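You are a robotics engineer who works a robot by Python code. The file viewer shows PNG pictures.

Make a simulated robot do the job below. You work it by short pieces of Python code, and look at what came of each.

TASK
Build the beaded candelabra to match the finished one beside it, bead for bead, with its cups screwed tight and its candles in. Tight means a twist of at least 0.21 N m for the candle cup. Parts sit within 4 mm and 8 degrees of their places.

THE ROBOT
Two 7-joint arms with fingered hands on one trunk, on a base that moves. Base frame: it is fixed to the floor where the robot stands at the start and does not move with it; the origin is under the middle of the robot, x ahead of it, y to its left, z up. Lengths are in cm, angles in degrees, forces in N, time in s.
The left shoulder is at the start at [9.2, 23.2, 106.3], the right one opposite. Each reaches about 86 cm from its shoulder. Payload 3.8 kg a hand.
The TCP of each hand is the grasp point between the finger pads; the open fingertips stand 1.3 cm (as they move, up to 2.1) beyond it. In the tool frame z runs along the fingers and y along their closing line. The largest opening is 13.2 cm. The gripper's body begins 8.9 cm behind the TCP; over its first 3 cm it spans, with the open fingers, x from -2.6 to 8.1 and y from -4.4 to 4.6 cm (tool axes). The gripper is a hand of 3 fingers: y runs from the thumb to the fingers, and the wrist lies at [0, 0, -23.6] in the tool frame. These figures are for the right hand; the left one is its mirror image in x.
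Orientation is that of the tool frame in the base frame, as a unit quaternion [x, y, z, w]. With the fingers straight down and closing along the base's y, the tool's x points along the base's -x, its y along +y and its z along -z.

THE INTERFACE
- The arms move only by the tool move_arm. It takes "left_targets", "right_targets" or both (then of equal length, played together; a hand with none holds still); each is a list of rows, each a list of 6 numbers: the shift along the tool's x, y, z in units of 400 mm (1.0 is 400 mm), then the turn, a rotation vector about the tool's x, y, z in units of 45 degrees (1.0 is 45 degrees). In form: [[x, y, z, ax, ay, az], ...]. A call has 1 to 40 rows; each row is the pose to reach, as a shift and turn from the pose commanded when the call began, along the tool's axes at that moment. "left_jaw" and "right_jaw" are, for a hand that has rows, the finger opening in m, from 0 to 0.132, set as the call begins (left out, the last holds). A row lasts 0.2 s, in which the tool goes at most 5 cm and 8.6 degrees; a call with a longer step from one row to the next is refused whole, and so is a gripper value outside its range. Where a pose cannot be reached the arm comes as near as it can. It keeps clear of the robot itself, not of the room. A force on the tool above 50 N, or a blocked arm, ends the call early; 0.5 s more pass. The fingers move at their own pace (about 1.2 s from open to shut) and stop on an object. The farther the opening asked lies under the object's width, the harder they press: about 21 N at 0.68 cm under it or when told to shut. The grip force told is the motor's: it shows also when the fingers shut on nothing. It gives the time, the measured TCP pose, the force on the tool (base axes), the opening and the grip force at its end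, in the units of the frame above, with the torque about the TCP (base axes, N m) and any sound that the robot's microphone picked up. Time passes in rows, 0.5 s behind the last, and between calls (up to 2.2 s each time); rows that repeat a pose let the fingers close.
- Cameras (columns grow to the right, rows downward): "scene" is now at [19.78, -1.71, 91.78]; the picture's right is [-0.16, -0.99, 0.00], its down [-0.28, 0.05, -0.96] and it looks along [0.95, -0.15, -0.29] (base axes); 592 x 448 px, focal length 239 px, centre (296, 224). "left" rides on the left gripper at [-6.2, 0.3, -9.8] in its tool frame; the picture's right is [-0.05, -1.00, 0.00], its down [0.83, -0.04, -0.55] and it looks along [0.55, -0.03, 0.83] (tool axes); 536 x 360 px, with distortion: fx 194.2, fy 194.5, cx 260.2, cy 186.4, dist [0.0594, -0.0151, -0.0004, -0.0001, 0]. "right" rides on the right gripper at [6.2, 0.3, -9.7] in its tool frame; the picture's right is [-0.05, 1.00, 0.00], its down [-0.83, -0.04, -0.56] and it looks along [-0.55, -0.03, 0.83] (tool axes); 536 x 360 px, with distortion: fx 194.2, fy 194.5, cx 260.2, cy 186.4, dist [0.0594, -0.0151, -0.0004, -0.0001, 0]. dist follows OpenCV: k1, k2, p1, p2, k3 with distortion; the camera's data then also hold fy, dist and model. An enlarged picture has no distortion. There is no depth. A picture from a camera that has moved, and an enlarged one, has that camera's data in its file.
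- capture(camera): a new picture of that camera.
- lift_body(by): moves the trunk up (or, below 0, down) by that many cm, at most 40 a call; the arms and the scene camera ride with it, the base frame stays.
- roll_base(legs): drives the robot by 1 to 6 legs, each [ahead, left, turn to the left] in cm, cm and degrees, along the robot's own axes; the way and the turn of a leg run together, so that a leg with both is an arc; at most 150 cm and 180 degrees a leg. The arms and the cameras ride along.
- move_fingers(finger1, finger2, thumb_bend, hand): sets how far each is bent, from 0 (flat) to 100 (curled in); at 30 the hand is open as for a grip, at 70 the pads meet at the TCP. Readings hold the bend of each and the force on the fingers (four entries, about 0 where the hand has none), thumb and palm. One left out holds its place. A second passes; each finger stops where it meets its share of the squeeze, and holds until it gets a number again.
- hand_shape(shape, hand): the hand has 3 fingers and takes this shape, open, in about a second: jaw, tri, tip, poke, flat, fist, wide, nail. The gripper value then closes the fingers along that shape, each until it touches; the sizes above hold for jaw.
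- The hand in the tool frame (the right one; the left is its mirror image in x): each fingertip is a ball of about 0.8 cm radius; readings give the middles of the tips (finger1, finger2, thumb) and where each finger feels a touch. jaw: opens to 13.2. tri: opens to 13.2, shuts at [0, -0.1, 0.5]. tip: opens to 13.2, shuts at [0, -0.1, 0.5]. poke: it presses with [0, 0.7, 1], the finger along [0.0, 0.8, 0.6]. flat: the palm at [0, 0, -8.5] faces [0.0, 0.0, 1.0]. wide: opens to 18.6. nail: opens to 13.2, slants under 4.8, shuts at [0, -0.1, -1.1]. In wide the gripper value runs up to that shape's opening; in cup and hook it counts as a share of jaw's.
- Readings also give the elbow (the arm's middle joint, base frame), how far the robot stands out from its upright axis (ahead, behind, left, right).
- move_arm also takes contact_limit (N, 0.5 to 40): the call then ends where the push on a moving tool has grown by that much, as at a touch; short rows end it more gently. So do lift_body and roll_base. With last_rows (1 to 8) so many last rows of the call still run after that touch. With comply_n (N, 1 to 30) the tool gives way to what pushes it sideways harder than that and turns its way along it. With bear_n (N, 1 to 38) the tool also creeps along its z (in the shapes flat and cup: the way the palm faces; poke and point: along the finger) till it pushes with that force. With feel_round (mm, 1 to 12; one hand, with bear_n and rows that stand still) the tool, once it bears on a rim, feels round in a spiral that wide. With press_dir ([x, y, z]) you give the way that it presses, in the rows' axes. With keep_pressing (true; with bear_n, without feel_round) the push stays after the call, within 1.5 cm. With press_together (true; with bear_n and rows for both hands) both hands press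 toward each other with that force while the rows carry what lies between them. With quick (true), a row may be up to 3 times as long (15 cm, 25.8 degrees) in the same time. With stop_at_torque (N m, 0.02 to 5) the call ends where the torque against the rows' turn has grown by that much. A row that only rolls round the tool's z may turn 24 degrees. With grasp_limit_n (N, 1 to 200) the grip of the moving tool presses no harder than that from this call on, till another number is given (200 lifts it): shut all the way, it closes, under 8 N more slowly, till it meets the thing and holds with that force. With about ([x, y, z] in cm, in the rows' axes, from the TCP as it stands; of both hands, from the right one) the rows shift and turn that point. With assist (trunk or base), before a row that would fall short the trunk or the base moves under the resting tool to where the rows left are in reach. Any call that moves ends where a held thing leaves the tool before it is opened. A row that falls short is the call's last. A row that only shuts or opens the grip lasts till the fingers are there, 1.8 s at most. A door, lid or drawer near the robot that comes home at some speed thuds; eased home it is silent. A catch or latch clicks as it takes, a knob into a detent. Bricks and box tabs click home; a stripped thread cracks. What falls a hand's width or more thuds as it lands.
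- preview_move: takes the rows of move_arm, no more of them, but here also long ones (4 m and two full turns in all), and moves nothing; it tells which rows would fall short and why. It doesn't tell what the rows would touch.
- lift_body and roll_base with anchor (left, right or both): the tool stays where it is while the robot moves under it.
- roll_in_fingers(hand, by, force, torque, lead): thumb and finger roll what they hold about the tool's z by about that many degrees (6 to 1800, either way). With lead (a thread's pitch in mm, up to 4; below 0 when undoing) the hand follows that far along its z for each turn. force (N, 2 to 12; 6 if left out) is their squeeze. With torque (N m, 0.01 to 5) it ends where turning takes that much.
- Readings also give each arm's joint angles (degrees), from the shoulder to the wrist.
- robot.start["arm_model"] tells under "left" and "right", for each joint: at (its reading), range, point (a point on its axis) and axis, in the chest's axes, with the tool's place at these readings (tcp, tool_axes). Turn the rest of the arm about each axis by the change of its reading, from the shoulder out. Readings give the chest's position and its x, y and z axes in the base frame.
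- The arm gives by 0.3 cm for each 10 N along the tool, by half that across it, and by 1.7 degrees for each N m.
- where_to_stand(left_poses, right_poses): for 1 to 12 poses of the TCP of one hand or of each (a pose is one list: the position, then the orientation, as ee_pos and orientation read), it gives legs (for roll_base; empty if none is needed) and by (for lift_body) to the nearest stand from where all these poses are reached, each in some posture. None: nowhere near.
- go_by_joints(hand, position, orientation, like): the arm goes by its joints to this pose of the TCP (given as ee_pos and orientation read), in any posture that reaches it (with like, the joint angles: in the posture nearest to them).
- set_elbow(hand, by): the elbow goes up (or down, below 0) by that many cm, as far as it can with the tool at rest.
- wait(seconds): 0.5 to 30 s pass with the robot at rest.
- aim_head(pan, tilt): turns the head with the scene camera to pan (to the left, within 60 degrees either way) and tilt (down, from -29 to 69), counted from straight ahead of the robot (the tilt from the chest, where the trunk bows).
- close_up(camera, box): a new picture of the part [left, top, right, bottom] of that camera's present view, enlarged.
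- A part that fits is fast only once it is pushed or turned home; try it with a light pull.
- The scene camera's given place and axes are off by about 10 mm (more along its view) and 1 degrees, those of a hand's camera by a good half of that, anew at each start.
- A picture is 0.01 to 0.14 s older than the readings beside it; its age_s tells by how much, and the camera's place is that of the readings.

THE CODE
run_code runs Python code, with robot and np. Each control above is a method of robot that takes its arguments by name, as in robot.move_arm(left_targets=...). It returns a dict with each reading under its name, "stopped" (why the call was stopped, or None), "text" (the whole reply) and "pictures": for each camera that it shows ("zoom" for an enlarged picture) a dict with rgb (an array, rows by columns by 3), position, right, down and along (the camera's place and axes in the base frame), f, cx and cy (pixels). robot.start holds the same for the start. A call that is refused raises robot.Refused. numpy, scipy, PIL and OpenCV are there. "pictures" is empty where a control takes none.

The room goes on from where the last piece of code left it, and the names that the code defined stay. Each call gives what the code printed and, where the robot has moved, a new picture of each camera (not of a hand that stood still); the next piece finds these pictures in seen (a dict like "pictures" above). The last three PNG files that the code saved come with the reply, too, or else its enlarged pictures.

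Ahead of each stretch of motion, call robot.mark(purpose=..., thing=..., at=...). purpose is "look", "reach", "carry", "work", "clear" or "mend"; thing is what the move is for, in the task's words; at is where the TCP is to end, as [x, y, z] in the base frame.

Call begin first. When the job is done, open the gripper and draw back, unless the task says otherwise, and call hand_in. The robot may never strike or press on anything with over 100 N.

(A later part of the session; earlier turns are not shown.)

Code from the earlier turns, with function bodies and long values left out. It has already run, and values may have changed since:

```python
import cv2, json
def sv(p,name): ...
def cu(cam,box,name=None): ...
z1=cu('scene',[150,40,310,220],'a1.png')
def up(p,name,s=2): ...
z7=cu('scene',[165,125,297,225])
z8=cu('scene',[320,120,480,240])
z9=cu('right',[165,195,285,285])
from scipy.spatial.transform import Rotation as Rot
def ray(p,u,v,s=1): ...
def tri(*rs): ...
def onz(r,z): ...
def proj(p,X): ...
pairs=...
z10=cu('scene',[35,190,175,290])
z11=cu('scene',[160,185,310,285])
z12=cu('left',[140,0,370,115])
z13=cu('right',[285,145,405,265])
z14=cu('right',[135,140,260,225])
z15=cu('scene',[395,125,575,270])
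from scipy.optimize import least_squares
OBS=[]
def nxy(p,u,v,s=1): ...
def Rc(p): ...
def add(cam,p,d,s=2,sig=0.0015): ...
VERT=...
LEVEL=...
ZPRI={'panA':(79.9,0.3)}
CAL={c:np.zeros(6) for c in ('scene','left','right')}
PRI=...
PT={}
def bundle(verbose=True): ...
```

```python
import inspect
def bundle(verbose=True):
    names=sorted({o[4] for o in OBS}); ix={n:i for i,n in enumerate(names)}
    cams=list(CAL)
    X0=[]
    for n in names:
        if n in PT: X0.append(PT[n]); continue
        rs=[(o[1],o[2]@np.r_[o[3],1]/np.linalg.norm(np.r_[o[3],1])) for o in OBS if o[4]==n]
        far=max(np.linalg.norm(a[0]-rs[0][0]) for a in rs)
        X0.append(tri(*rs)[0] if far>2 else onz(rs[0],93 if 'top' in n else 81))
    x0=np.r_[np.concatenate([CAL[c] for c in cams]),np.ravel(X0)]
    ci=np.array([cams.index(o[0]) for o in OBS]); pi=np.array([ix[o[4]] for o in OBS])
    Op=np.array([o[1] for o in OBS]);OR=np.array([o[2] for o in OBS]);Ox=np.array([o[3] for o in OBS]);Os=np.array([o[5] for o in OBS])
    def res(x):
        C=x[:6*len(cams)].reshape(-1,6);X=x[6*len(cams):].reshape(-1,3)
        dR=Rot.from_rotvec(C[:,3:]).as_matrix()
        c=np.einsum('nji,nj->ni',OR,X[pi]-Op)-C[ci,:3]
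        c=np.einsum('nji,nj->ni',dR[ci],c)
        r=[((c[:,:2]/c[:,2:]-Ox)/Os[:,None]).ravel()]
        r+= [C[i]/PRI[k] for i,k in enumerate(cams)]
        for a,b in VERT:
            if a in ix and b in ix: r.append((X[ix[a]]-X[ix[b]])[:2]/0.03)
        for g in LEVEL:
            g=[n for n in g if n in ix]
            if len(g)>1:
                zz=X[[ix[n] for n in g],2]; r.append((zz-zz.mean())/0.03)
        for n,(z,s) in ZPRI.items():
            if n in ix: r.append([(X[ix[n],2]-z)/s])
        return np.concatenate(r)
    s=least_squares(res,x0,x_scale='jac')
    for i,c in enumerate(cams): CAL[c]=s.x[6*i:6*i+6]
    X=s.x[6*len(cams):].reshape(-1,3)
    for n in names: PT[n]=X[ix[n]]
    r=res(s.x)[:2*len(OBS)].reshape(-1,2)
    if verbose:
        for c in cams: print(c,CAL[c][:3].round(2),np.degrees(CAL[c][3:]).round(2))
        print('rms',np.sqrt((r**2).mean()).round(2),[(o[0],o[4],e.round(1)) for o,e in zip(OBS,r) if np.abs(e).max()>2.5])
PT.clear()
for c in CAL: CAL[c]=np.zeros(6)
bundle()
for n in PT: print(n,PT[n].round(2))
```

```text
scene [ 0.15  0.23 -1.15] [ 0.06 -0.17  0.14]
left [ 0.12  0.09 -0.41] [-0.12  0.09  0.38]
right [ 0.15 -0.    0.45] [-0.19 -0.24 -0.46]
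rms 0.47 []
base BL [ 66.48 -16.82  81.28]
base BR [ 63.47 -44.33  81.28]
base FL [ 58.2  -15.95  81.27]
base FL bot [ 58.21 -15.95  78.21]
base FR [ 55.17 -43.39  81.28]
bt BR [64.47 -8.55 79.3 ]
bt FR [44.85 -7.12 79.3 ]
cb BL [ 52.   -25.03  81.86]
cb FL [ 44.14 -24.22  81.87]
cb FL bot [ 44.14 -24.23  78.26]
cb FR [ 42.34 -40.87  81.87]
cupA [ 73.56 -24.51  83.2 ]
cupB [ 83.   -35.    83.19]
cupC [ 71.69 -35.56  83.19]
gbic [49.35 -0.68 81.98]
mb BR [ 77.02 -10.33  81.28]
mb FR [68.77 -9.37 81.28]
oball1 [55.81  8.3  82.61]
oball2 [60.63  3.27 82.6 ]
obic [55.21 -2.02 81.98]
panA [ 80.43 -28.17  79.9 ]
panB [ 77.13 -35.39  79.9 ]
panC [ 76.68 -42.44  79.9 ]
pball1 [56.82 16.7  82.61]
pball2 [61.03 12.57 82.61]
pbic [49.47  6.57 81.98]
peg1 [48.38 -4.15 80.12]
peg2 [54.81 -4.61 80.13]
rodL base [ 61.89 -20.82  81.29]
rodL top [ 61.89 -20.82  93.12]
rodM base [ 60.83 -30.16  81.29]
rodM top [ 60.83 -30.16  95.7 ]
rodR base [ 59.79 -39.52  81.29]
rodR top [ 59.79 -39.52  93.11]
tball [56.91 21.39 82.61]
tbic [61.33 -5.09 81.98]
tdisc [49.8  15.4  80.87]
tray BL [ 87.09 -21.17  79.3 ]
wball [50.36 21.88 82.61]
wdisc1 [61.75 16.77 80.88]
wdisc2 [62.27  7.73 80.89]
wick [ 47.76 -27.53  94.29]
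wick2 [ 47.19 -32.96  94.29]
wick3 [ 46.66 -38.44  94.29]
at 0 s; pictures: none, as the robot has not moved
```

```python
def cal(cam,p):
    q=dict(p); R0=Rc(p); C=CAL[cam]
    q['position']=np.array(p['position'])+R0@C[:3]
    R1=R0@Rot.from_rotvec(C[3:]).as_matrix()
    q['right'],q['down'],q['along']=R1[:,0],R1[:,1],R1[:,2]
    return q
q=cal('scene',z7)
ax=(PT['rodL base']-PT['rodR base']); ax/=np.linalg.norm(ax)
mR=(PT['mb FR']+PT['mb BR'])/2+ax*(( (PT['rodR base']-(PT['base FR']+PT['base BR'])/2))@ax)
print('ax',ax,np.degrees(np.arctan2(ax[1],ax[0])),'mR',mR)
def prof(q,c,u,v,s=2):
    o,d=ray(q,u,v,s); t=((c[:2]-o[:2])@d[:2])/(d[:2]@d[:2]); P=o+t*d
    return round(float(np.linalg.norm(P[:2]-c[:2])),2),round(float(P[2]),2)
for nm,pts in {'ball':[(916,617),(1060,615)],'bic':[(907,492),(907,518),(1063,487),(1063,515)],'disc':[(900,408),(901,440),(1066,405),(1066,438)],'ball2':[(906,324),(1056,324)],'pan':[(860,207),(861,240),(1096,207),(1096,240),(935,257),(1025,257)],'cup':[(911,58),(1037,58),(915,185),(1039,185),(927,205),(1030,205)],'candle':[(929,30),(1016,30)],'gaps':[(945,550),(950,452),(950,392)]}.items():
    print(nm,[prof(q,mR,*p) for p in pts])
mM=mR+ax*9.41
print([prof(q,mM,*p) for p in [(452,88),(453,124),(701,93),(702,128),(550,145)]])
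q1=cal('scene',z1)
print('candle top',prof(q1,mR,401,60,1),prof(q1,mM,279,20,1), 'cupM top',prof(q1,mM,273,193,1))
for z in (z15,):
    qq=cal('scene',z); print('cand',[prof(qq,PT['wick'],*p) for p in [(414,83),(447,83),(371,145),(468,140),(283,612),(388,622)]])
qq=cal('scene',z8); print('rod',[prof(qq,PT['rodL top'],*p) for p in [(304,200),(330,200),(302,247),(326,247),(274,660),(294,660),(310,190),(326,190)]])
print('cupB',[prof(qq,PT['cupB'],*p) for p in [(376,481),(455,481),(370,553),(448,555),(392,582)]])
D=[0,1,0,0]
def pose(p,qn=D): return list(map(float,p))+list(qn)
print(robot.where_to_stand(right_poses=[pose([50.4,21.9,81.5]),pose([57,21.4,90]),pose([60.8,-30.2,99]),pose([83,-35,82]),pose([76.7,-42.4,80.5]),pose([83,-35,100]),pose([60.8,-30.2,112]),pose([47,-38.4,91])])['text'])
print(robot.where_to_stand(right_poses=[pose([60.8,-30.2,99]),pose([83,-35,82]),pose([76.7,-42.4,80.5]),pose([83,-35,100]),pose([60.8,-30.2,112]),pose([47,-38.4,91])],left_poses=[pose([50.4,21.9,81.5]),pose([57,21.4,90]),pose([60.8,-30.2,99]),pose([59.8,-39.5,97]),pose([59.8,-39.5,83]),pose([61.3,-5,81])])['text'])
```

```text
ax [1.11789070e-01 9.93731937e-01 2.04211397e-04] 83.58154197121769 mR [73.37795466 -5.51597301 81.28318983]
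ball [(1.9, 82.88), (1.78, 82.86)]
bic [(2.01, 86.04), (2.03, 85.39), (1.91, 86.11), (1.9, 85.41)]
disc [(2.1, 88.1), (2.11, 87.32), (2.02, 88.14), (2.01, 87.33)]
ball2 [(1.88, 90.12), (1.81, 90.1)]
pan [(2.87, 92.86), (2.88, 92.1), (2.84, 92.85), (2.83, 92.08), (1.11, 91.7), (1.08, 91.69)]
cup [(1.52, 96.24), (1.47, 96.25), (1.53, 93.37), (1.46, 93.37), (1.26, 92.91), (1.23, 92.9)]
candle [(1.07, 96.87), (0.99, 96.88)]
gaps [(1.11, 84.56), (0.9, 87.01), (0.85, 88.48)]
[(2.88, 95.53), (2.93, 94.73), (2.83, 95.5), (2.8, 94.7), (0.77, 94.29)]
candle top (0.07, 108.78) (0.07, 111.4) cupM top (1.49, 98.91)
cand [(0.22, 93.6), (0.36, 93.58), (0.8, 92.36), (0.91, 92.44), (0.96, 81.89), (1.12, 81.98)]
rod [(0.31, 92.94), (0.3, 92.93), (0.28, 91.83), (0.29, 91.82), (0.25, 81.34), (0.26, 81.37), (0.19, 93.17), (0.19, 93.16)]
cupB [(1.45, 83.06), (1.44, 83.17), (1.45, 80.25), (1.45, 80.31), (0.52, 79.14)]
legs: [[30.0, 7.5, 0.0]]
by: 0.0
legs: None
by: None
at 0 s; pictures: scene
```

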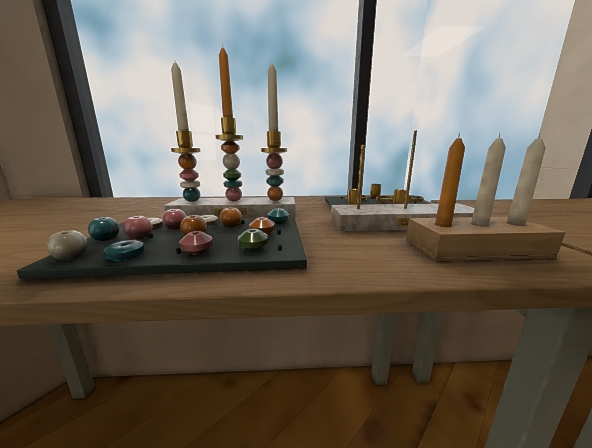

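```python
AM=robot.start['arm_model']
def fk(hand,qd,chest_p,chest_R,full=False):
    m=AM[hand]; R=np.eye(3); t=np.zeros(3); pts=[];axs=[]
    for i in range(7):
        a=R@np.array(m['axis'][i]); a/=np.linalg.norm(a); p=R@np.array(m['point'][i])+t
        pts.append(p);axs.append(a)
        Ri=Rot.from_rotvec(a*np.radians(qd[i]-m['at'][i])).as_matrix()
        R=Ri@R; t=Ri@(t-p)+p
    P=R@np.array(m['tcp'])+t; T=R@np.array(m['tool_axes']).T
    P=chest_R@P+chest_p; T=chest_R@T
    if full: return P,T,np.array(pts)@chest_R.T+chest_p,np.array(axs)@chest_R.T
    return P,T
S=robot.start
CP=np.array(S['chest position']);CR=np.array(S['chest axes']).T
for h in ('left','right'):
    P,T,pts,axs=fk(h,S[h+'_joint angles'],CP,CR,True); print(h,P.round(2),T.round(2),pts.round(1))
def Rdown(yaw,tilt=0):
    # yaw about base z from the standard down pose; tilt about tool y
    return (Rot.from_euler('z',yaw,degrees=True)*Rot.from_quat([0,1,0,0])*Rot.from_euler('y',tilt,degrees=True)).as_matrix()
def ik(hand,P,T,cp,cr,q0,it=60):
    rg=np.array(AM[hand]['range']); q=np.array(q0,float); mid=rg.mean(1); half=(rg[:,1]-rg[:,0])/2
    for k in range(it):
        p,t,pts,axs=fk(hand,q,cp,cr,True)
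        e=np.r_[P-p,20*Rot.from_matrix(T@t.T).as_rotvec()]
        J=np.vstack([np.cross(axs,p-pts).T,20*axs.T])
        w=np.ones(7)
        for rep in range(2):
            Jw=J*w; Jp=Jw.T@np.linalg.inv(Jw@Jw.T+1.0*np.eye(6))
            g=-0.03*((q-mid)/half)**7*(k<it-10)
            dq=w*(Jp@e+(np.eye(7)-Jp@Jw)@g)
            hit=((q>=rg[:,1]-1e-6)&(dq>0))|((q<=rg[:,0]+1e-6)&(dq<0))
            if not hit.any(): break
            w[hit]=0
        dq=np.degrees(dq); dq*=min(1,12/max(1e-9,np.abs(dq).max()))
        q=np.clip(q+dq,rg[:,0],rg[:,1])
    p,t=fk(hand,q,cp,cr)
    return q,np.linalg.norm(P-p),np.degrees(np.linalg.norm(Rot.from_matrix(T@t.T).as_rotvec()))
tg={'wball':[50.4,21.9,81.5],'tball':[56.9,21.4,81.5],'wdisc1':[61.7,16.8,80.6],'wdisc1 up':[61.7,16.8,90],'gbic':[49.4,-.7,81],'rodL':[61.9,-20.8,97],'rodM':[60.8,-30.2,99.5],'rodR':[59.8,-39.5,97],'rodRlow':[59.8,-39.5,84],'cupB':[83,-35,82],'cupBup':[83,-35,92],'panA':[80.4,-28.2,80.5],'panC':[76.7,-42.4,80.5],'candM':[60.8,-30.2,111],'cand3':[46.7,-38.4,91]}
for sh in ([0,0,0],[12,0,0],[18,0,0],[18,0,8],[22,5,0]):
    print('shift',sh)
    for n,p in tg.items():
        q_,e,a=ik('right',np.array(p),Rdown(0),CP+sh,CR,S['right_joint angles'])
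        print('  ',n,q_.round(0),round(e,1),round(a,1))
```

```text
left [ 46.46   7.74 110.44] [[-1. -0.  0.]
 [-0.  1. -0.]
 [-0. -0. -1.]] [[  6.5  17.5 103.9]
 [  9.3  23.3 106.2]
 [ 17.4  26.9 110.1]
 [ 37.   32.5 120.3]
 [ 41.7  25.4 125.4]
 [ 46.5   7.7 134.1]
 [ 46.5   7.7 128.6]]
right [ 32.05 -18.91 109.26] [[-1.  0. -0.]
 [ 0.  1. -0.]
 [ 0. -0. -1.]] [[  6.5 -17.3 103.9]
 [  9.4 -23.2 106. ]
 [ 15.2 -30.3 109.1]
 [ 29.9 -44.9 118.4]
 [ 32.1 -37.2 124.3]
 [ 32.1 -18.9 132.9]
 [ 32.1 -18.9 127.4]]
shift [0, 0, 0]
   wball [127.  -5. -77.  34.  92. -89. -24.] 0.0 0.0
   tball [127.  -6. -77.  21.  93. -85. -36.] 1.7 3.5
   wdisc1 [124.  -2. -75.  19.  89. -85. -43.] 2.5 3.2
   wdisc1 up [133.  -2. -73.  14.  92. -93. -45.] 2.6 3.7
   gbic [113.  41. -75.  96.  90. -89. -10.] 0.0 0.0
   rodL [ 124.   58.  -70.   68.   98. -104.  -50.] 0.0 0.0
   rodM [ 125.   69.  -72.   68.   99. -106.  -60.] 0.0 0.0
   rodR [ 118.   77.  -68.   67.   96. -105.  -72.] 0.0 0.0
   rodRlow [ 98.  76. -61.  74.  91. -93. -69.] 0.0 0.0
   cupB [112.  42. -67.  19.  80. -82. -90.] 8.5 9.7
   cupBup [121.  43. -70.  15.  81. -89. -91.] 8.7 10.8
   panA [112.  37. -67.  18.  81. -83. -84.] 6.1 7.2
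   panC [ 112.   41.  -65.    2.   80.  -82. -105.] 5.1 7.0
   candM [ 146.   61.  -92.   47.  109. -113.  -71.] 0.0 0.0
   cand3 [ 95.  99. -54. 108. 104. -95. -55.] 0.0 0.0
shift [12, 0, 0]
   wball [127.   4. -80.  72.  95. -85.   5.] 0.0 0.0
   tball [126.   3. -78.  58.  94. -87.  -8.] 0.0 0.0
   wdisc1 [122.   9. -78.  59.  91. -88. -14.] 0.0 0.0
   wdisc1 up [131.  11. -75.  57.  98. -94. -16.] 0.0 0.0
   gbic [115.  43. -77. 120.  90. -87.  13.] 0.0 0.0
   rodL [ 120.   74.  -65.  103.  106. -103.  -30.] 0.0 0.0
   rodM [ 118.   86.  -62.  102.  108. -106.  -43.] 0.0 0.0
   rodR [ 106.   97.  -57.  100.  106. -104.  -58.] 0.0 0.0
   rodRlow [ 87.  97. -57. 107.  98. -85. -57.] 0.0 0.0
   cupB [113.  41. -65.  11.  81. -91. -95.] 0.2 0.5
   cupBup [121.  47. -67.  19.  83. -99. -91.] 0.8 1.3
   panA [106.  51. -65.  47.  84. -92. -70.] 0.0 0.0
   panC [ 99.  66. -62.  51.  87. -91. -82.] 0.0 0.0
   candM [ 149.   82.  -86.   87.  117. -113.  -49.] 0.0 0.0
   cand3 [ 92. 123. -57. 131. 113. -83. -54.] 0.0 0.0
shift [18, 0, 0]
   wball [129.   3. -80.  82.  96. -84.  16.] 0.0 0.0
   tball [127.   5. -80.  73.  95. -86.   4.] 0.0 0.0
   wdisc1 [123.  13. -79.  75.  92. -86.  -1.] 0.0 0.0
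   wdisc1 up [132.  15. -75.  73. 101. -92.  -3.] 0.0 0.0
   gbic [117.  41. -79. 130.  90. -85.  25.] 0.0 0.0
   rodL [ 118.   79.  -61.  117.  111. -102.  -22.] 0.0 0.0
   rodM [ 113.   94.  -55.  115.  113. -106.  -37.] 0.0 0.0
   rodR [ 100.  108.  -51.  112.  111. -100.  -55.] 0.0 0.0
   rodRlow [ 84. 108. -59. 119. 102. -79. -55.] 0.0 0.0
   cupB [102.  63. -63.  59.  87. -93. -71.] 0.0 0.0
   cupBup [ 114.   64.  -67.   55.   91. -101.  -73.] 0.0 0.0
   panA [101.  63. -64.  73.  87. -91. -57.] 0.0 0.0
   panC [ 92.  79. -60.  75.  91. -89. -72.] 0.0 0.0
   candM [ 151.   90.  -82.  100.  121. -115.  -41.] 0.0 0.0
   cand3 [ 99. 134. -64. 141. 115. -81. -57.] 0.0 0.0
shift [18, 0, 8]
   wball [120.   0. -86.  80.  88. -80.  15.] 0.0 0.0
   tball [118.   2. -84.  70.  87. -81.   4.] 0.0 0.0
   wdisc1 [114.   9. -82.  72.  85. -82.  -2.] 0.0 0.0
   wdisc1 up [124.  13. -78.  75.  93. -87.  -1.] 0.0 0.0
   gbic [107.  37. -85. 128.  76. -84.  25.] 0.0 0.0
   rodL [107.  79. -61. 122. 101. -95. -21.] 0.0 0.0
   rodM [100.  95. -53. 121. 106. -96. -37.] 0.0 0.0
   rodR [ 89. 109. -55. 118. 106. -86. -56.] 0.0 0.0
   rodRlow [ 77. 103. -64. 119.  93. -69. -52.] 0.0 0.0
   cupB [ 95.  60. -63.  57.  84. -85. -72.] 0.0 0.0
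   cupBup [104.  64. -63.  59.  88. -95. -71.] 0.0 0.0
   panA [ 94.  59. -65.  71.  83. -84. -58.] 0.0 0.0
   panC [ 85.  75. -62.  72.  88. -80. -73.] 0.0 0.0
   candM [ 122.   93.  -59.  111.  116. -110.  -37.] 0.0 0.0
   cand3 [ 60. 137. -50. 144. 109. -52. -57.] 0.0 0.0
shift [22, 5, 0]
   wball [129.  10. -81. 100.  95. -82.  27.] 0.0 0.0
   tball [126.  14. -80.  93.  94. -84.  16.] 0.0 0.0
   wdisc1 [121.  22. -79.  95.  92. -86.   9.] 0.0 0.0
   wdisc1 up [131.  25. -75.  93. 102. -91.   7.] 0.0 0.0
   gbic [105.  44. -68. 143.  88. -96.  31.] 0.0 0.0
   rodL [ 112.   91.  -54.  124.  114. -102.  -26.] 0.0 0.0
   rodM [ 104.  107.  -48.  119.  116. -104.  -45.] 0.0 0.0
   rodR [ 98. 121. -55. 114. 115. -96. -67.] 0.0 0.0
   rodRlow [ 85. 120. -67. 121. 105. -72. -65.] 0.0 0.0
   cupB [ 97.  74. -61.  70.  90. -91. -71.] 0.0 0.0
   cupBup [ 110.   75.  -65.   66.   93. -101.  -73.] 0.0 0.0
   panA [ 95.  73. -62.  84.  89. -90. -57.] 0.0 0.0
   panC [ 87.  88. -60.  80.  95. -85. -76.] 0.0 0.0
   candM [ 170.  100. -103.  105.  122. -115.  -47.] 0.4 0.8
   cand3 [109. 146. -76. 140. 113. -85. -71.] 0.0 0.0
at 0 s; pictures: none, as the robot has not moved
```

```python
robot.mark(purpose='reach',thing='beads, pans and cups',at=[46.9,-19.0,109.3])
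r=robot.roll_base(legs=[[15,0,0]])
print(r['text'])
LAST=r
```

```text
t: 1.7
left_ee_pos: [61.49, 7.34, 110.44]
left_orientation: [0.003, 1.0, -0.001, 0.0]
left_force: [-0.1, 0.5, -0.2]
left_torque: [0.04, 0.03, -0.01]
left_width: 13.2
left_gripper_force: 0.1
left_shape: jaw
left_bend: [30.0, 30.0, 30.0]
left_finger forces: [0.0, 0.1, 0.0, 0.0, 0.0, 0.0]
left_fingertips: [[-1.29, 7.39, 0.47], [1.27, 7.4, 0.49], [0.01, -7.44, 0.36]]
left_joint angles: [138.7, 52.3, -61.4, 87.3, -65.2, 115.2, -15.1]
left_elbow: [52.11, 32.2, 120.26]
right_ee_pos: [47.0, -19.02, 109.25]
right_orientation: [0.001, 1.0, 0.0, 0.0]
right_force: [-0.4, -0.6, 0.1]
right_torque: [0.0, 0.01, 0.03]
right_width: 13.17
right_gripper_force: 0.1
right_shape: jaw
right_bend: [30.0, 30.0, 30.0]
right_finger forces: [0.1, 0.0, 0.0, 0.1, 0.1, 0.0]
right_fingertips: [[1.22, 7.36, 0.57], [-1.18, 7.41, 0.44], [-0.01, -7.47, 0.45]]
right_joint angles: [131.8, 77.3, -45.1, 121.6, 134.9, -115.2, 0.0]
right_elbow: [44.64, -45.05, 118.37]
trunk travel left (down, up): [-35.0, 13.2]
robot x, y, heading: [14.99, 0.02, -0.2]
stands out: [55.2, 28.0, 39.7, 52.3]
chest position: [19.69, 0.0, 104.9]
chest axes: [[0.8737, -0.0033, -0.4865], [0.0038, 1.0, 0.0], [0.4865, -0.0019, 0.8737]]
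head pan, tilt: [-9.1, 16.7]
at 2 s; pictures: scene, right, left
```

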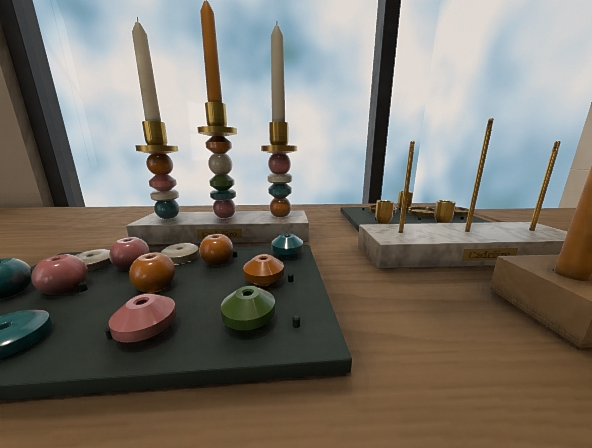

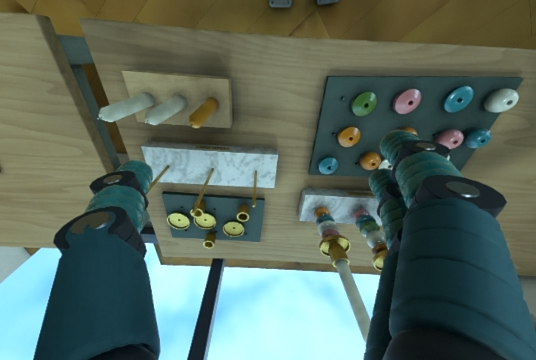

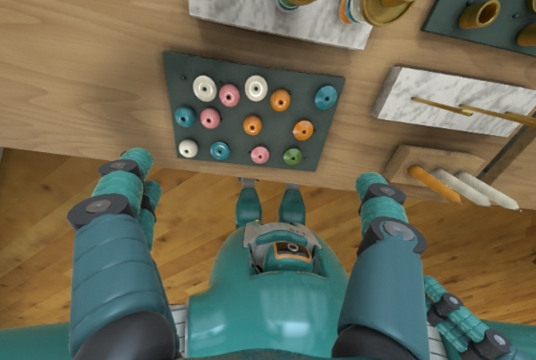

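```python
for k,v in seen.items(): print(k,{a:b for a,b in v.items() if a!='rgb'})
y1=cu('left',[160,45,350,175]); up(y1,'a1.png',2)
y2=cu('right',[135,130,290,255]); up(y2,'a2.png',2)
y3=cu('scene',[345,105,590,280]); up(y3,'a3.png',2)
y4=cu('right',[305,65,530,215])
y5=cu('scene',[0,190,320,400])
```

```text
scene {'position': array([34.81, -1.81, 91.77]), 'right': array([-1.620e-01, -9.868e-01,  1.000e-04]), 'down': array([-0.2837,  0.0465, -0.9578]), 'along': array([ 0.9451, -0.1552, -0.2875]), 'f': 239.3, 'cx': 296.0, 'cy': 224.0, 'age_s': 0.045}
right {'position': array([ 40.78, -18.55, 118.98]), 'right': array([0.0562, 0.9984, 0.    ]), 'down': array([ 0.8304, -0.0468,  0.5551]), 'along': array([ 0.5542, -0.0313, -0.8318]), 'f': 194.2, 'cx': 260.2, 'cy': 186.4, 'fy': 194.5, 'dist': array([ 0.0594, -0.0151, -0.0004, -0.0001,  0.    ]), 'model': 'radial', 'age_s': 0.04}
left {'position': array([ 67.64,   7.7 , 120.23]), 'right': array([ 4.810e-02, -9.988e-01,  7.000e-04]), 'down': array([-0.8304, -0.0396,  0.5557]), 'along': array([-0.5551, -0.0273, -0.8313]), 'f': 194.2, 'cx': 260.2, 'cy': 186.4, 'fy': 194.5, 'dist': array([ 0.0594, -0.0151, -0.0004, -0.0001,  0.    ]), 'model': 'radial', 'age_s': 0.04}
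at 2 s; pictures: a1.png, a2.png, a3.png
```

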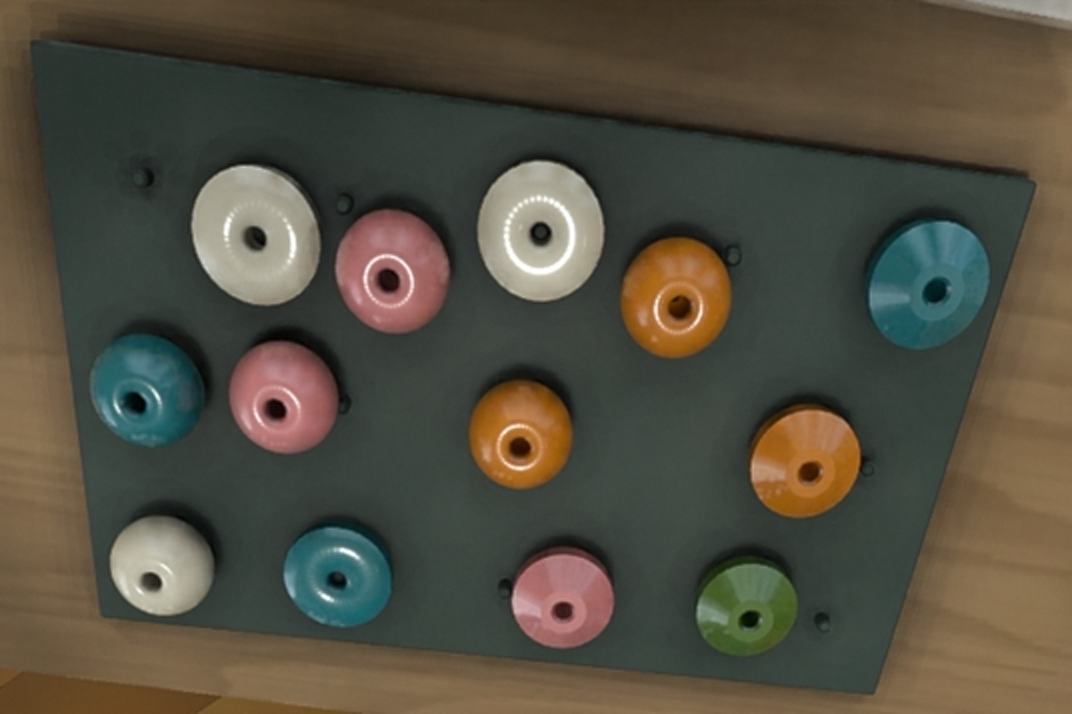

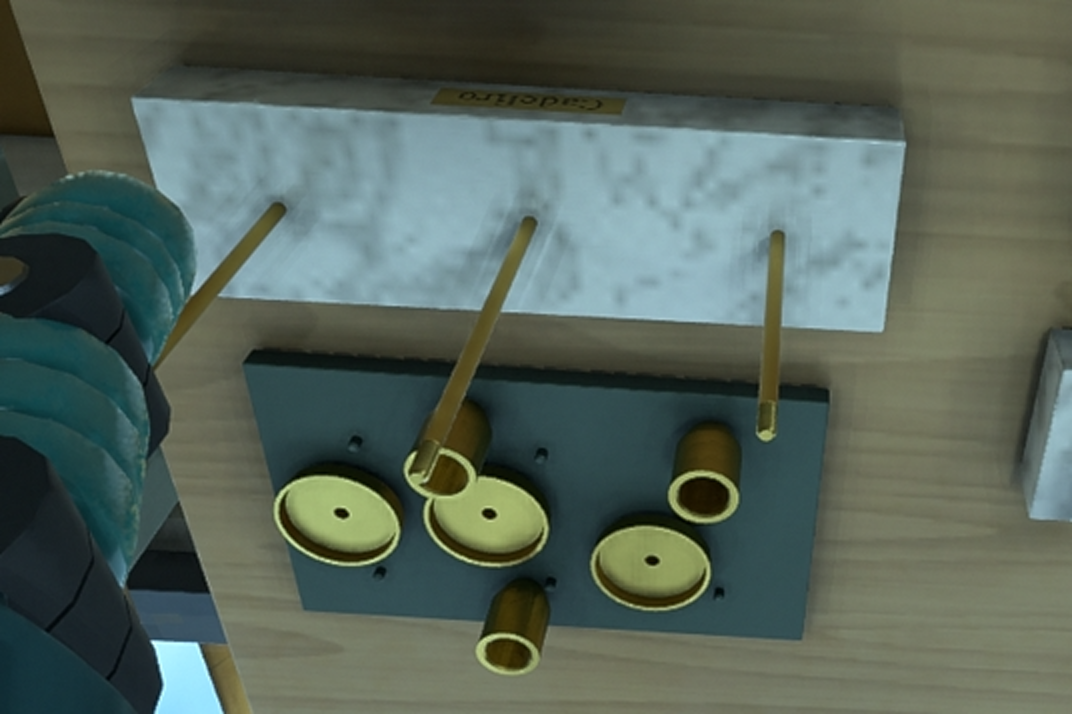

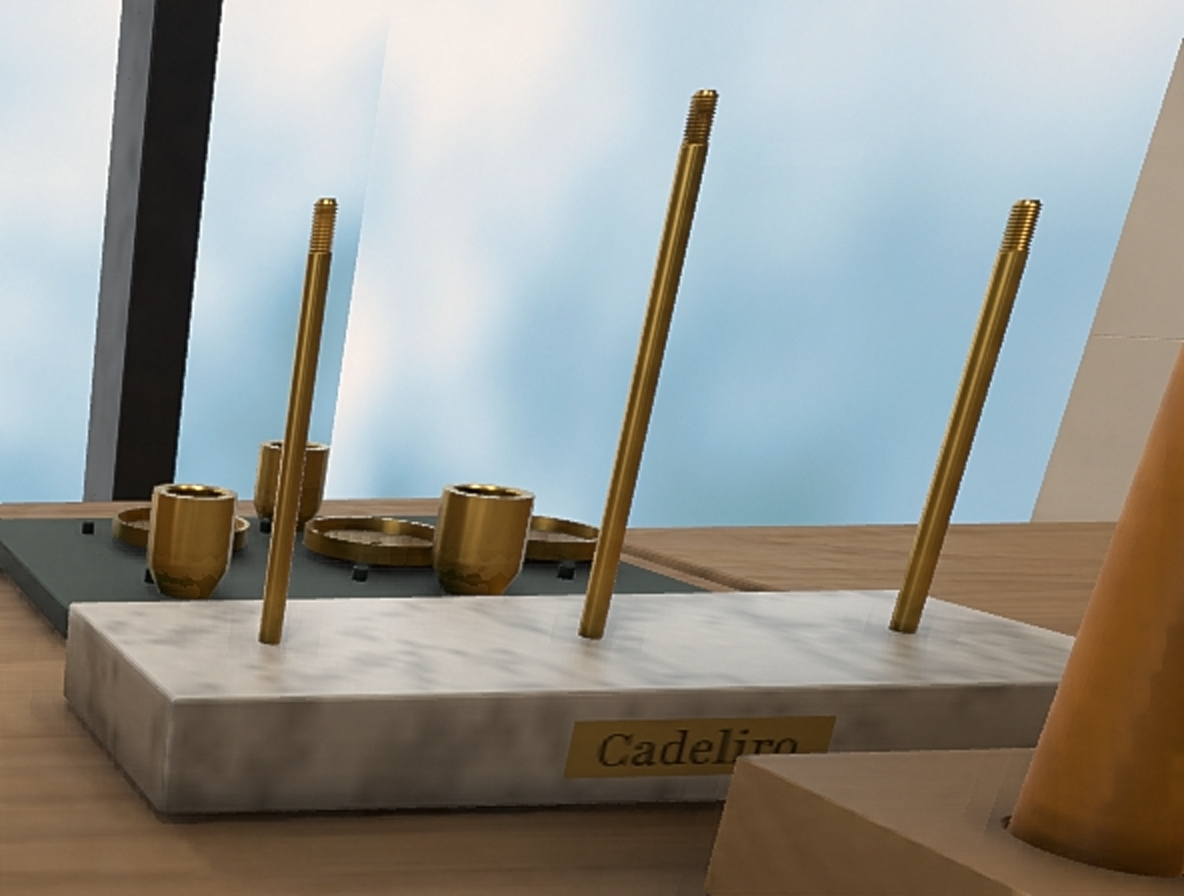

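```python
up(y4,'a1.png',2); up(y5,'a2.png',2)
y6=cu('left',[365,0,536,150]); up(y6,'a3.png',2)
```

```text
at 2 s; pictures: a1.png, a2.png, a3.png
```

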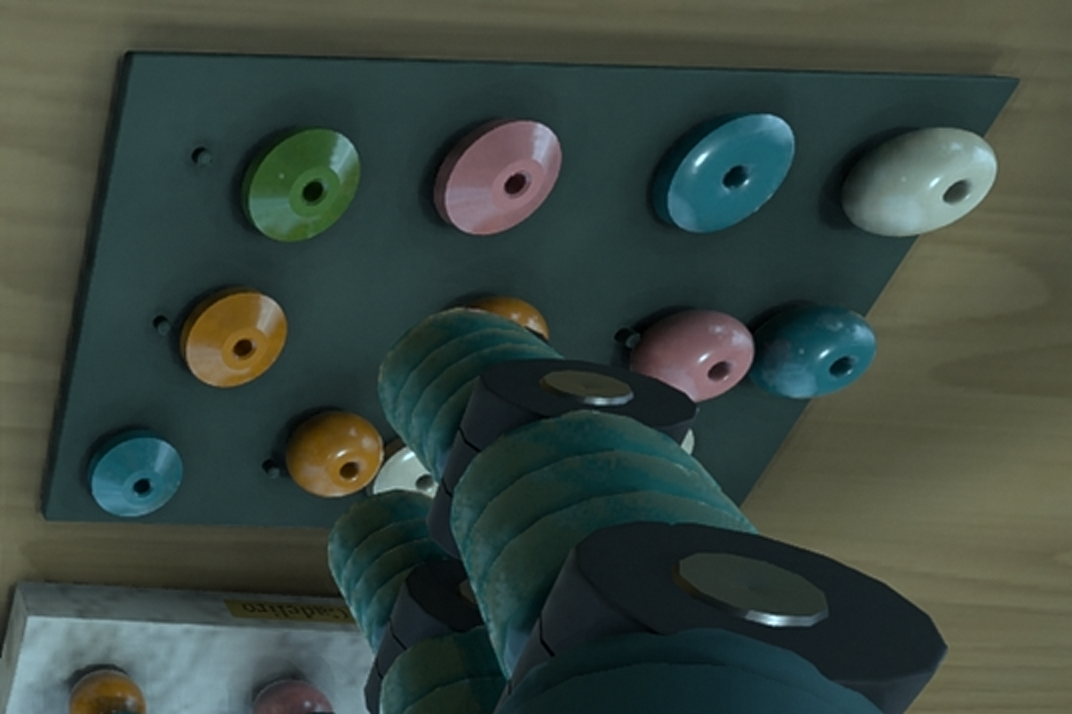

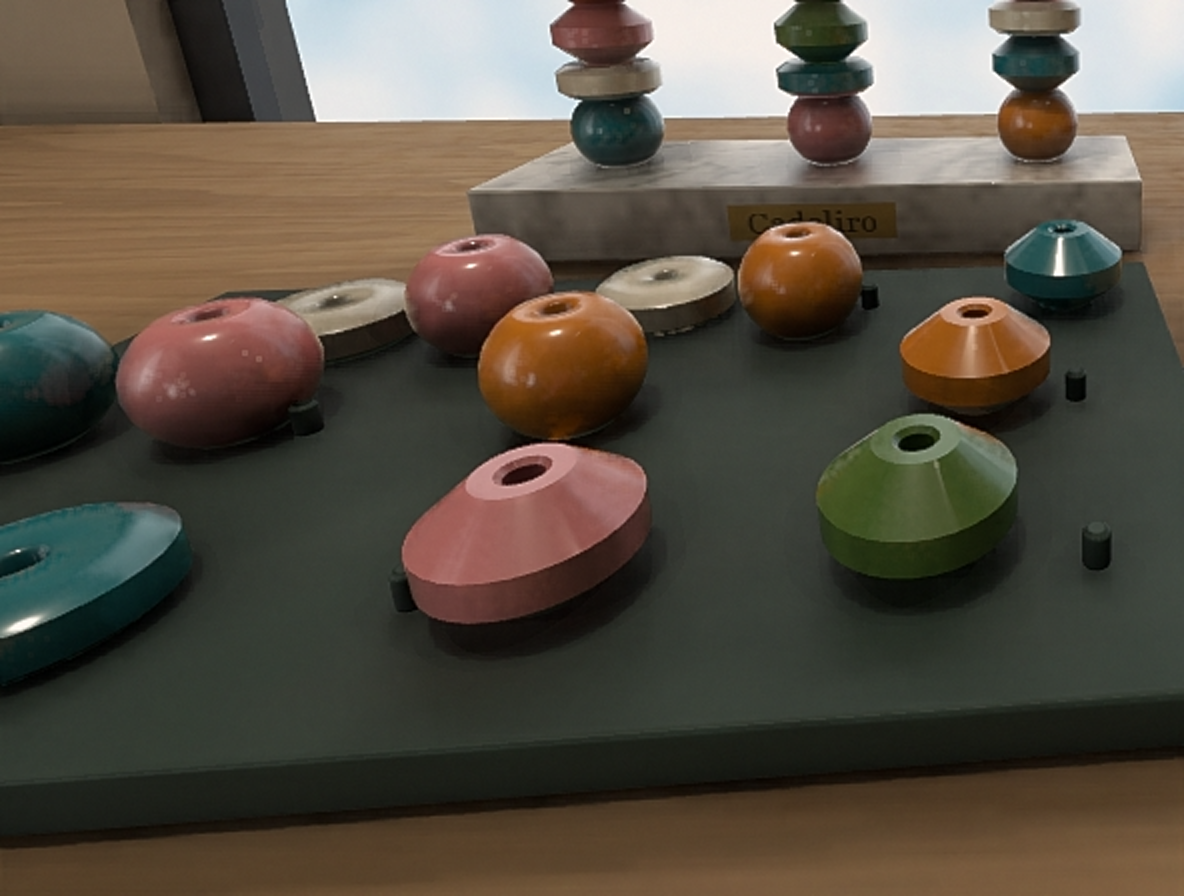

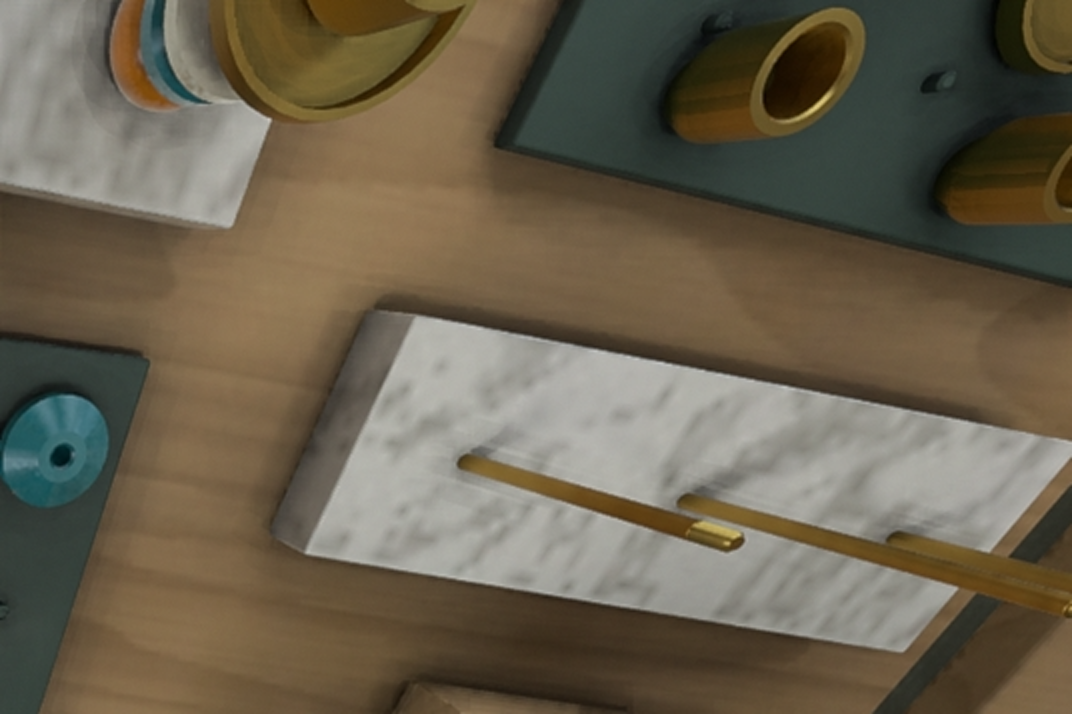

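```python
add('left',y1,{'wdisc1':(255,238),'pball2':(387,280),'wdisc2':(540,233),'oball2':(679,307),'tbic':(937,291),'tball':(134,403),'pball1':(274,409),'oball1':(519,447),'obic':(810,472),'wball':(150,581),'tdisc':(337,580),'pbic':(563,611),'gbic':(750,619),'peg1':(823,623),'peg2':(868,468),'peg3':(732,256),'peg4':(344,204),'peg5':(141,178),'peg6':(343,407),'peg7':(504,592),'bt BR':(1034,184),'bt FR':(874,693),'bt BL':(32,43),'bt FL':(101,615)})
add('right',y2,{'rodL top':(766,435),'rodL base':(778,235),'rodM top':(419,478),'rodM base':(529,221),'rodR base':(280,207),'base FL':(905,143),'base BL':(884,331),'base FR':(132,98),'cupA':(704,496),'cupB':(508,653),'cupC':(440,472),'panA':(652,561),'panB':(489,514),'panC':(342,513),'tray BL':(803,639),'cpeg1':(355,445),'cpeg2':(541,457),'cpeg3':(379,575),'cpeg4':(550,584),'cpeg5':(719,595)})
add('scene',y3,{'rodL top':(327,199),'rodL base':(270,641),'rodM top':(706,90),'rodM base':(591,635),'rodR top':(1028,200),'rodR base':(903,629),'base FL':(173,698),'base BL':(69,604),'base FL bot':(163,815),'base BR':(930,590),'cupA':(195,489),'cupC':(488,490),'cupB':(294,444),'cb BL':(736,757)})
add('right',y4,{'gbic':(313,191),'pbic':(515,184),'tdisc':(737,177),'wball':(958,191),'obic':(243,347),'pball1':(720,371),'tball':(843,366),'tbic':(142,486),'oball2':(349,470),'wdisc2':(424,483),'peg1':(203,157),'bt FR':(131,55),'bt FL':(1019,78),'bt BR':(47,519)})
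add('scene',y5,{'gbic':(917,438),'pbic':(524,471),'obic':(974,311),'tbic':(1063,227),'oball2':(798,231),'oball1':(554,307),'pball2':(475,243),'pball1':(204,313),'wdisc1':(340,297),'wdisc2':(664,272),'peg1':(1097,527),'peg2':(1076,371),'bt BR':(1144,263),'mb FR':(1141,181),'mb BR':(1127,137)})
add('left',y6,{'rodL top':(738,540),'rodL base':(465,462),'rodM base':(685,503),'rodR base':(895,541),'base BL':(414,317),'base FL':(306,554),'base FR':(903,651),'mb FR':(233,226),'cupA':(807,72),'tbic':(63,454)},sig=0.0025)
LEVEL[4]+=['bt BL','bt FL']; LEVEL[9]+=['peg3','peg4','peg5','peg6','peg7','cpeg1','cpeg2','cpeg3','cpeg4','cpeg5']
ZPRI={}
VP=np.array([.1,.1,.1,.002,.002,.002])
VC={}
from scipy.sparse import lil_matrix
def bundle(verbose=True):
    names=sorted({o[4] for o in OBS}); ix={n:i for i,n in enumerate(names)}
    cams=list(CAL); vk=[(o[0],)+tuple(o[1]) for o in OBS]; views=sorted(set(vk))
    X0=[]
    for n in names:
        if n in PT: X0.append(PT[n]); continue
        rs=[(o[1],o[2]@np.r_[o[3],1]/np.linalg.norm(np.r_[o[3],1])) for o in OBS if o[4]==n]
        far=max(np.linalg.norm(a[0]-rs[0][0]) for a in rs)
        X0.append(tri(*rs)[0] if far>2 else onz(rs[0],93 if 'top' in n else 80))
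    nc=6*len(cams); nv=6*len(views)
    x0=np.r_[np.concatenate([CAL[c] for c in cams]),np.zeros(nv),np.ravel(X0)]
    ci=np.array([cams.index(o[0]) for o in OBS]); pi=np.array([ix[o[4]] for o in OBS]); vi=np.array([views.index(k) for k in vk])
    Op=np.array([o[1] for o in OBS]);OR=np.array([o[2] for o in OBS]);Ox=np.array([o[3] for o in OBS]);Os=np.array([o[5] for o in OBS])
    def res(x):
        C=x[:nc].reshape(-1,6);V=x[nc:nc+nv].reshape(-1,6);X=x[nc+nv:].reshape(-1,3)
        E=C[ci]+V[vi]
        dR=Rot.from_rotvec(E[:,3:]).as_matrix()
        c=np.einsum('nji,nj->ni',OR,X[pi]-Op)-E[:,:3]
        c=np.einsum('nji,nj->ni',dR,c)
        r=[((c[:,:2]/c[:,2:]-Ox)/Os[:,None]).ravel()]
        r+= [C[i]/PRI[k] for i,k in enumerate(cams)]+[(V/VP).ravel()]
        for a,b in VERT:
            if a in ix and b in ix: r.append((X[ix[a]]-X[ix[b]])[:2]/0.03)
        for g in LEVEL:
            g=[n for n in g if n in ix]
            if len(g)>1:
                zz=X[[ix[n] for n in g],2]; r.append((zz-zz.mean())/0.03)
        for n,(z,s) in ZPRI.items():
            if n in ix: r.append([(X[ix[n],2]-z)/s])
        return np.concatenate(r)
    s=least_squares(res,x0,x_scale='jac')
    for i,c in enumerate(cams): CAL[c]=s.x[6*i:6*i+6]
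    for i,v in enumerate(views): VC[v]=s.x[nc+6*i:nc+6*i+6]
    X=s.x[nc+nv:].reshape(-1,3)
    for n in names: PT[n]=X[ix[n]]
    r=res(s.x)[:2*len(OBS)].reshape(-1,2)
    if verbose:
        for c in cams: print(c,CAL[c][:3].round(2),np.degrees(CAL[c][3:]).round(2))
        for v in views: print(v[0],np.round(v[1:],1),VC[v][:3].round(2),np.degrees(VC[v][3:]).round(2))
        print('rms',np.sqrt((r**2).mean()).round(2),[(o[0],o[4],e.round(1)) for o,e in zip(OBS,r) if np.abs(e).max()>2.5])
bundle()
for n in PT: print(n,PT[n].round(2))
```

```text
scene [ 0.19  0.39 -1.21] [ 0.18 -0.15  0.17]
left [-0.05  0.04 -0.58] [-0.18  0.35  0.44]
right [-0.03 -0.02  0.37] [-0.19 -0.14 -0.37]
left [ 52.5   7.9 120.3] [-0.03 -0.01 -0.05] [ 0.03 -0.01 -0.  ]
left [ 67.6   7.7 120.2] [0.02 0.01 0.03] [-0.04  0.02  0.02]
right [ 25.8 -18.5 119.1] [-0.02  0.03  0.04] [-0.    0.01  0.04]
right [ 40.8 -18.6 119. ] [ 0.02 -0.03 -0.03] [-0.01 -0.02 -0.05]
scene [19.8 -1.7 91.8] [-0.01 -0.04 -0.05] [-0.03  0.01 -0.  ]
scene [34.8 -1.8 91.8] [0.01 0.04 0.04] [ 0.03 -0.01  0.  ]
rms 0.7 [('scene', 'base BR', array([ 4.5, -0. ])), ('scene', 'cupA', array([3.1, 0.7])), ('right', 'base BR', array([-1.2, -3.6])), ('scene', 'wdisc1', array([-3.2, -0. ])), ('scene', 'base BR', array([-4.3,  0.3]))]
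base BL [ 66.56 -16.9   81.22]
base BR [ 62.99 -44.44  81.27]
base FL [ 58.31 -16.06  81.22]
base FL bot [ 58.31 -16.06  78.07]
base FR [ 55.24 -43.53  81.22]
bt BR [64.57 -8.62 79.21]
bt FR [44.95 -7.2  79.19]
cb BL [ 52.08 -25.17  81.74]
cb FL [ 44.16 -24.37  81.76]
cb FL bot [ 44.16 -24.37  78.16]
cb FR [ 42.3  -41.06  81.76]
cupA [ 73.41 -24.68  83.23]
cupB [ 83.01 -35.1   83.21]
cupC [ 71.61 -35.66  83.21]
gbic [49.47 -0.72 81.85]
mb BR [ 77.12 -10.44  81.22]
mb FR [68.89 -9.47 81.23]
oball1 [55.98  8.38 82.51]
oball2 [60.82  3.25 82.52]
obic [55.37 -2.05 81.86]
panA [ 80.74 -28.35  79.7 ]
panB [ 77.31 -35.65  79.7 ]
panC [ 76.89 -42.67  79.7 ]
pball1 [56.97 16.79 82.52]
pball2 [61.27 12.67 82.53]
pbic [49.58  6.57 81.85]
peg1 [48.51 -4.21 80.01]
peg2 [55.   -4.69 80.02]
rodL base [ 61.99 -20.94  81.23]
rodL top [ 62.   -20.96  93.08]
rodM base [ 60.9  -30.3   81.23]
rodM top [ 60.91 -30.31  95.68]
rodR base [ 59.86 -39.64  81.23]
rodR top [ 59.86 -39.65  93.05]
tball [57.02 21.5  82.54]
tbic [61.57 -5.2  81.87]
tdisc [49.95 15.47 80.75]
tray BL [ 87.31 -21.3   79.2 ]
wball [50.46 22.   82.53]
wdisc1 [62.06 17.11 80.77]
wdisc2 [62.57  7.85 80.77]
wick [ 47.77 -27.69  94.27]
wick2 [ 47.17 -33.13  94.26]
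wick3 [ 46.61 -38.61  94.27]
bt BL [67.04 23.93 79.2 ]
bt FL [47.37 25.5  79.2 ]
cpeg1 [ 72.52 -40.69  80.02]
cpeg2 [ 73.61 -32.44  80.02]
cpeg3 [ 80.79 -41.8   80.02]
cpeg4 [ 81.79 -33.5   80.02]
cpeg5 [ 82.94 -25.22  80.02]
peg3 [62.05  1.37 80.02]
peg4 [63.05 14.37 80.02]
peg5 [63.52 20.9  80.02]
peg6 [56.45 14.84 80.02]
peg7 [49.42  8.9  80.02]
at 2 s; pictures: none, as the robot has not moved
```

```python
OBS[:]=[o for o in OBS if not(o[4]=='base BR' and o[0]=='scene') and not (o[4]=='wdisc1' and o[0]=='scene' and o[1][0]<25)]
bundle()
TRAY=79.2
KIND={n:('ball' if 'ball' in n else 'bic' if 'bic' in n else 'disc') for n in ['tball','pball1','pball2','oball1','oball2','wball','tbic','obic','gbic','pbic','tdisc','wdisc1','wdisc2']}
DIM={'ball':(1.85,3.3),'bic':(1.96,2.66),'disc':(2.06,1.56)}
def sd_bead(k,c,P):
    rr=np.linalg.norm(P[:,:2]-c[:2],axis=1); R_,H=DIM[k]; dz=np.abs(P[:,2]-TRAY-H/2)
    if k=='ball': return np.hypot(rr,dz)-R_
    return np.minimum(np.hypot(np.maximum(rr-R_,0),np.maximum(dz-0.4,0)),np.hypot(np.maximum(rr-R_*.6,0),np.maximum(dz-H/2,0)))
def clearance(n,yaw,left,w):
    k=KIND[n]; c=PT[n]; h=max(DIM[k][1]/2,0.95); T=Rdown(yaw); P=[]
    for x,s in ((1.2,1),(-1.2,1),(0,-1)):
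        for ww in np.linspace(2*DIM[k][0]-0.4,w,3):
            for t in np.linspace(0,1,5):
                P.append(np.r_[c[:2],TRAY+h]+T@np.array([x,s*(ww/2+0.8+1.5*t),-2.5*t]))
    P=np.array(P); d=[]
    for m in left:
        if m!=n: d.append((sd_bead(KIND[m],PT[m],P).min()-0.85,m))
    for m in PT:
        if m.startswith('peg'):
            d.append((np.hypot(np.maximum(np.linalg.norm(P[:,:2]-PT[m][:2],axis=1)-.25,0),np.maximum(P[:,2]-80.05,0)).min()-0.8,m))
    return min(d)
ORDER=[('tball','L'),('pball2','M'),('oball2','R'),('wdisc2','L'),('tdisc','M'),('tbic','R'),('pbic','L'),('gbic','M'),('wdisc1','R'),('oball1','L'),('wball','M'),('pball1','R'),('obic','M')]
left=list(KIND)
yaws=list(range(-135,46,15)); print(' '*8,yaws)
for n,_ in ORDER:
    print(n.ljust(8),[round(float(clearance(n,y,left,2*DIM[KIND[n]][0]+1.0)[0]),1) for y in yaws]); left.remove(n)
CP=np.array(LAST['chest position']);CR=np.array(LAST['chest axes']).T
for y in (-90,-45,0,45):
    print(y,[ik('right',np.array(p),Rdown(y),CP,CR,S['right_joint angles'])[0].round(0) for p in ([57,21.5,82],[60.9,-30.3,99])])
```

```text
scene [ 0.19  0.42 -1.21] [ 0.17 -0.08  0.14]
left [-0.06  0.03 -0.59] [-0.15  0.37  0.5 ]
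right [-0.04 -0.03  0.33] [-0.19 -0.22 -0.38]
left [ 52.5   7.9 120.3] [-0.03 -0.01 -0.03] [ 0.02 -0.01  0.  ]
left [ 67.6   7.7 120.2] [0.03 0.01 0.02] [-0.03  0.03  0.02]
right [ 25.8 -18.5 119.1] [-0.01  0.03  0.04] [-0.    0.01  0.01]
right [ 40.8 -18.6 119. ] [ 0.01 -0.03 -0.03] [-0.01 -0.02 -0.03]
scene [19.8 -1.7 91.8] [ 0.01 -0.02 -0.03] [-0.01 -0.03  0.01]
scene [34.8 -1.8 91.8] [-0.01  0.03  0.02] [ 0.01  0.03 -0.  ]
rms 0.54 [('scene', 'cupA', array([3.4, 0.5]))]
         [-135, -120, -105, -90, -75, -60, -45, -30, -15, 0, 15, 30, 45]
tball    [-0.5, 0.2, 0.4, 0.3, 0.7, 1.3, 0.6, -0.2, -1.0, -1.4, -1.0, -0.2, 0.7]
pball2   [-0.4, -0.3, 0.3, 0.2, 0.0, -0.3, -0.5, -0.8, -0.5, -0.7, -0.8, -0.4, -0.2]
oball2   [0.2, 0.0, 0.2, 0.6, 0.0, -0.4, -0.5, -0.4, -0.4, -0.5, -0.4, -0.1, 0.0]
wdisc2   [1.7, 0.7, -0.1, -0.2, 0.4, 1.3, 2.3, 1.8, 1.7, 1.8, 1.6, 1.5, 0.6]
tdisc    [2.0, 1.0, 0.3, 0.1, 0.3, 0.1, 0.5, -0.2, -0.4, -0.2, -0.4, 0.2, 1.1]
tbic     [0.8, 0.5, 0.6, 1.2, 2.1, 3.0, 2.5, 2.0, 2.0, 2.2, 1.3, 0.6, 0.3]
pbic     [0.8, 1.0, 0.2, -0.1, 0.3, -0.1, 0.2, -0.2, -0.2, 0.2, -0.1, -0.3, -0.0]
gbic     [-0.2, -0.5, -0.2, -0.5, -0.4, 0.2, 0.8, 0.0, -0.3, 0.1, 0.9, 1.6, 0.8]
wdisc1   [-0.7, -0.2, -0.8, -1.5, -1.3, -0.3, -0.5, -0.2, -0.1, -0.6, -0.7, -0.5, -0.0]
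oball1   [3.7, 3.0, 2.5, 2.4, 2.7, 3.1, 2.4, 1.8, 1.8, 1.8, 1.8, 2.3, 2.6]
wball    [1.7, 1.7, 1.7, 2.2, 3.0, 3.9, 4.6, 5.3, 4.9, 4.1, 3.1, 2.3, 1.8]
pball1   [0.7, 1.2, 1.7, 1.8, 1.4, 0.9, 0.5, 0.1, 0.0, 0.1, 0.5, 0.9, 1.4]
obic     [0.4, 1.0, 1.7, 2.3, 1.9, 1.3, 0.7, 0.1, -0.3, -0.3, 0.1, 0.7, 1.3]
-90 [array([131.,   4., -85.,  65., 101., -82.,  87.]), array([ 122.,   91.,  -68.,  109.,  111., -103.,   49.])]
-45 [array([129.,   4., -81.,  65.,  97., -85.,  42.]), array([ 118.,   90.,  -63.,  109.,  110., -104.,    5.])]
0 [array([127.,   4., -79.,  65.,  94., -87.,  -2.]), array([ 115.,   90.,  -59.,  109.,  110., -106.,  -40.])]
45 [array([125.,   3., -76.,  65.,  92., -89., -47.]), array([ 112.,   89.,  -55.,  109.,  109., -107.,  -85.])]
at 2 s; pictures: none, as the robot has not moved
```

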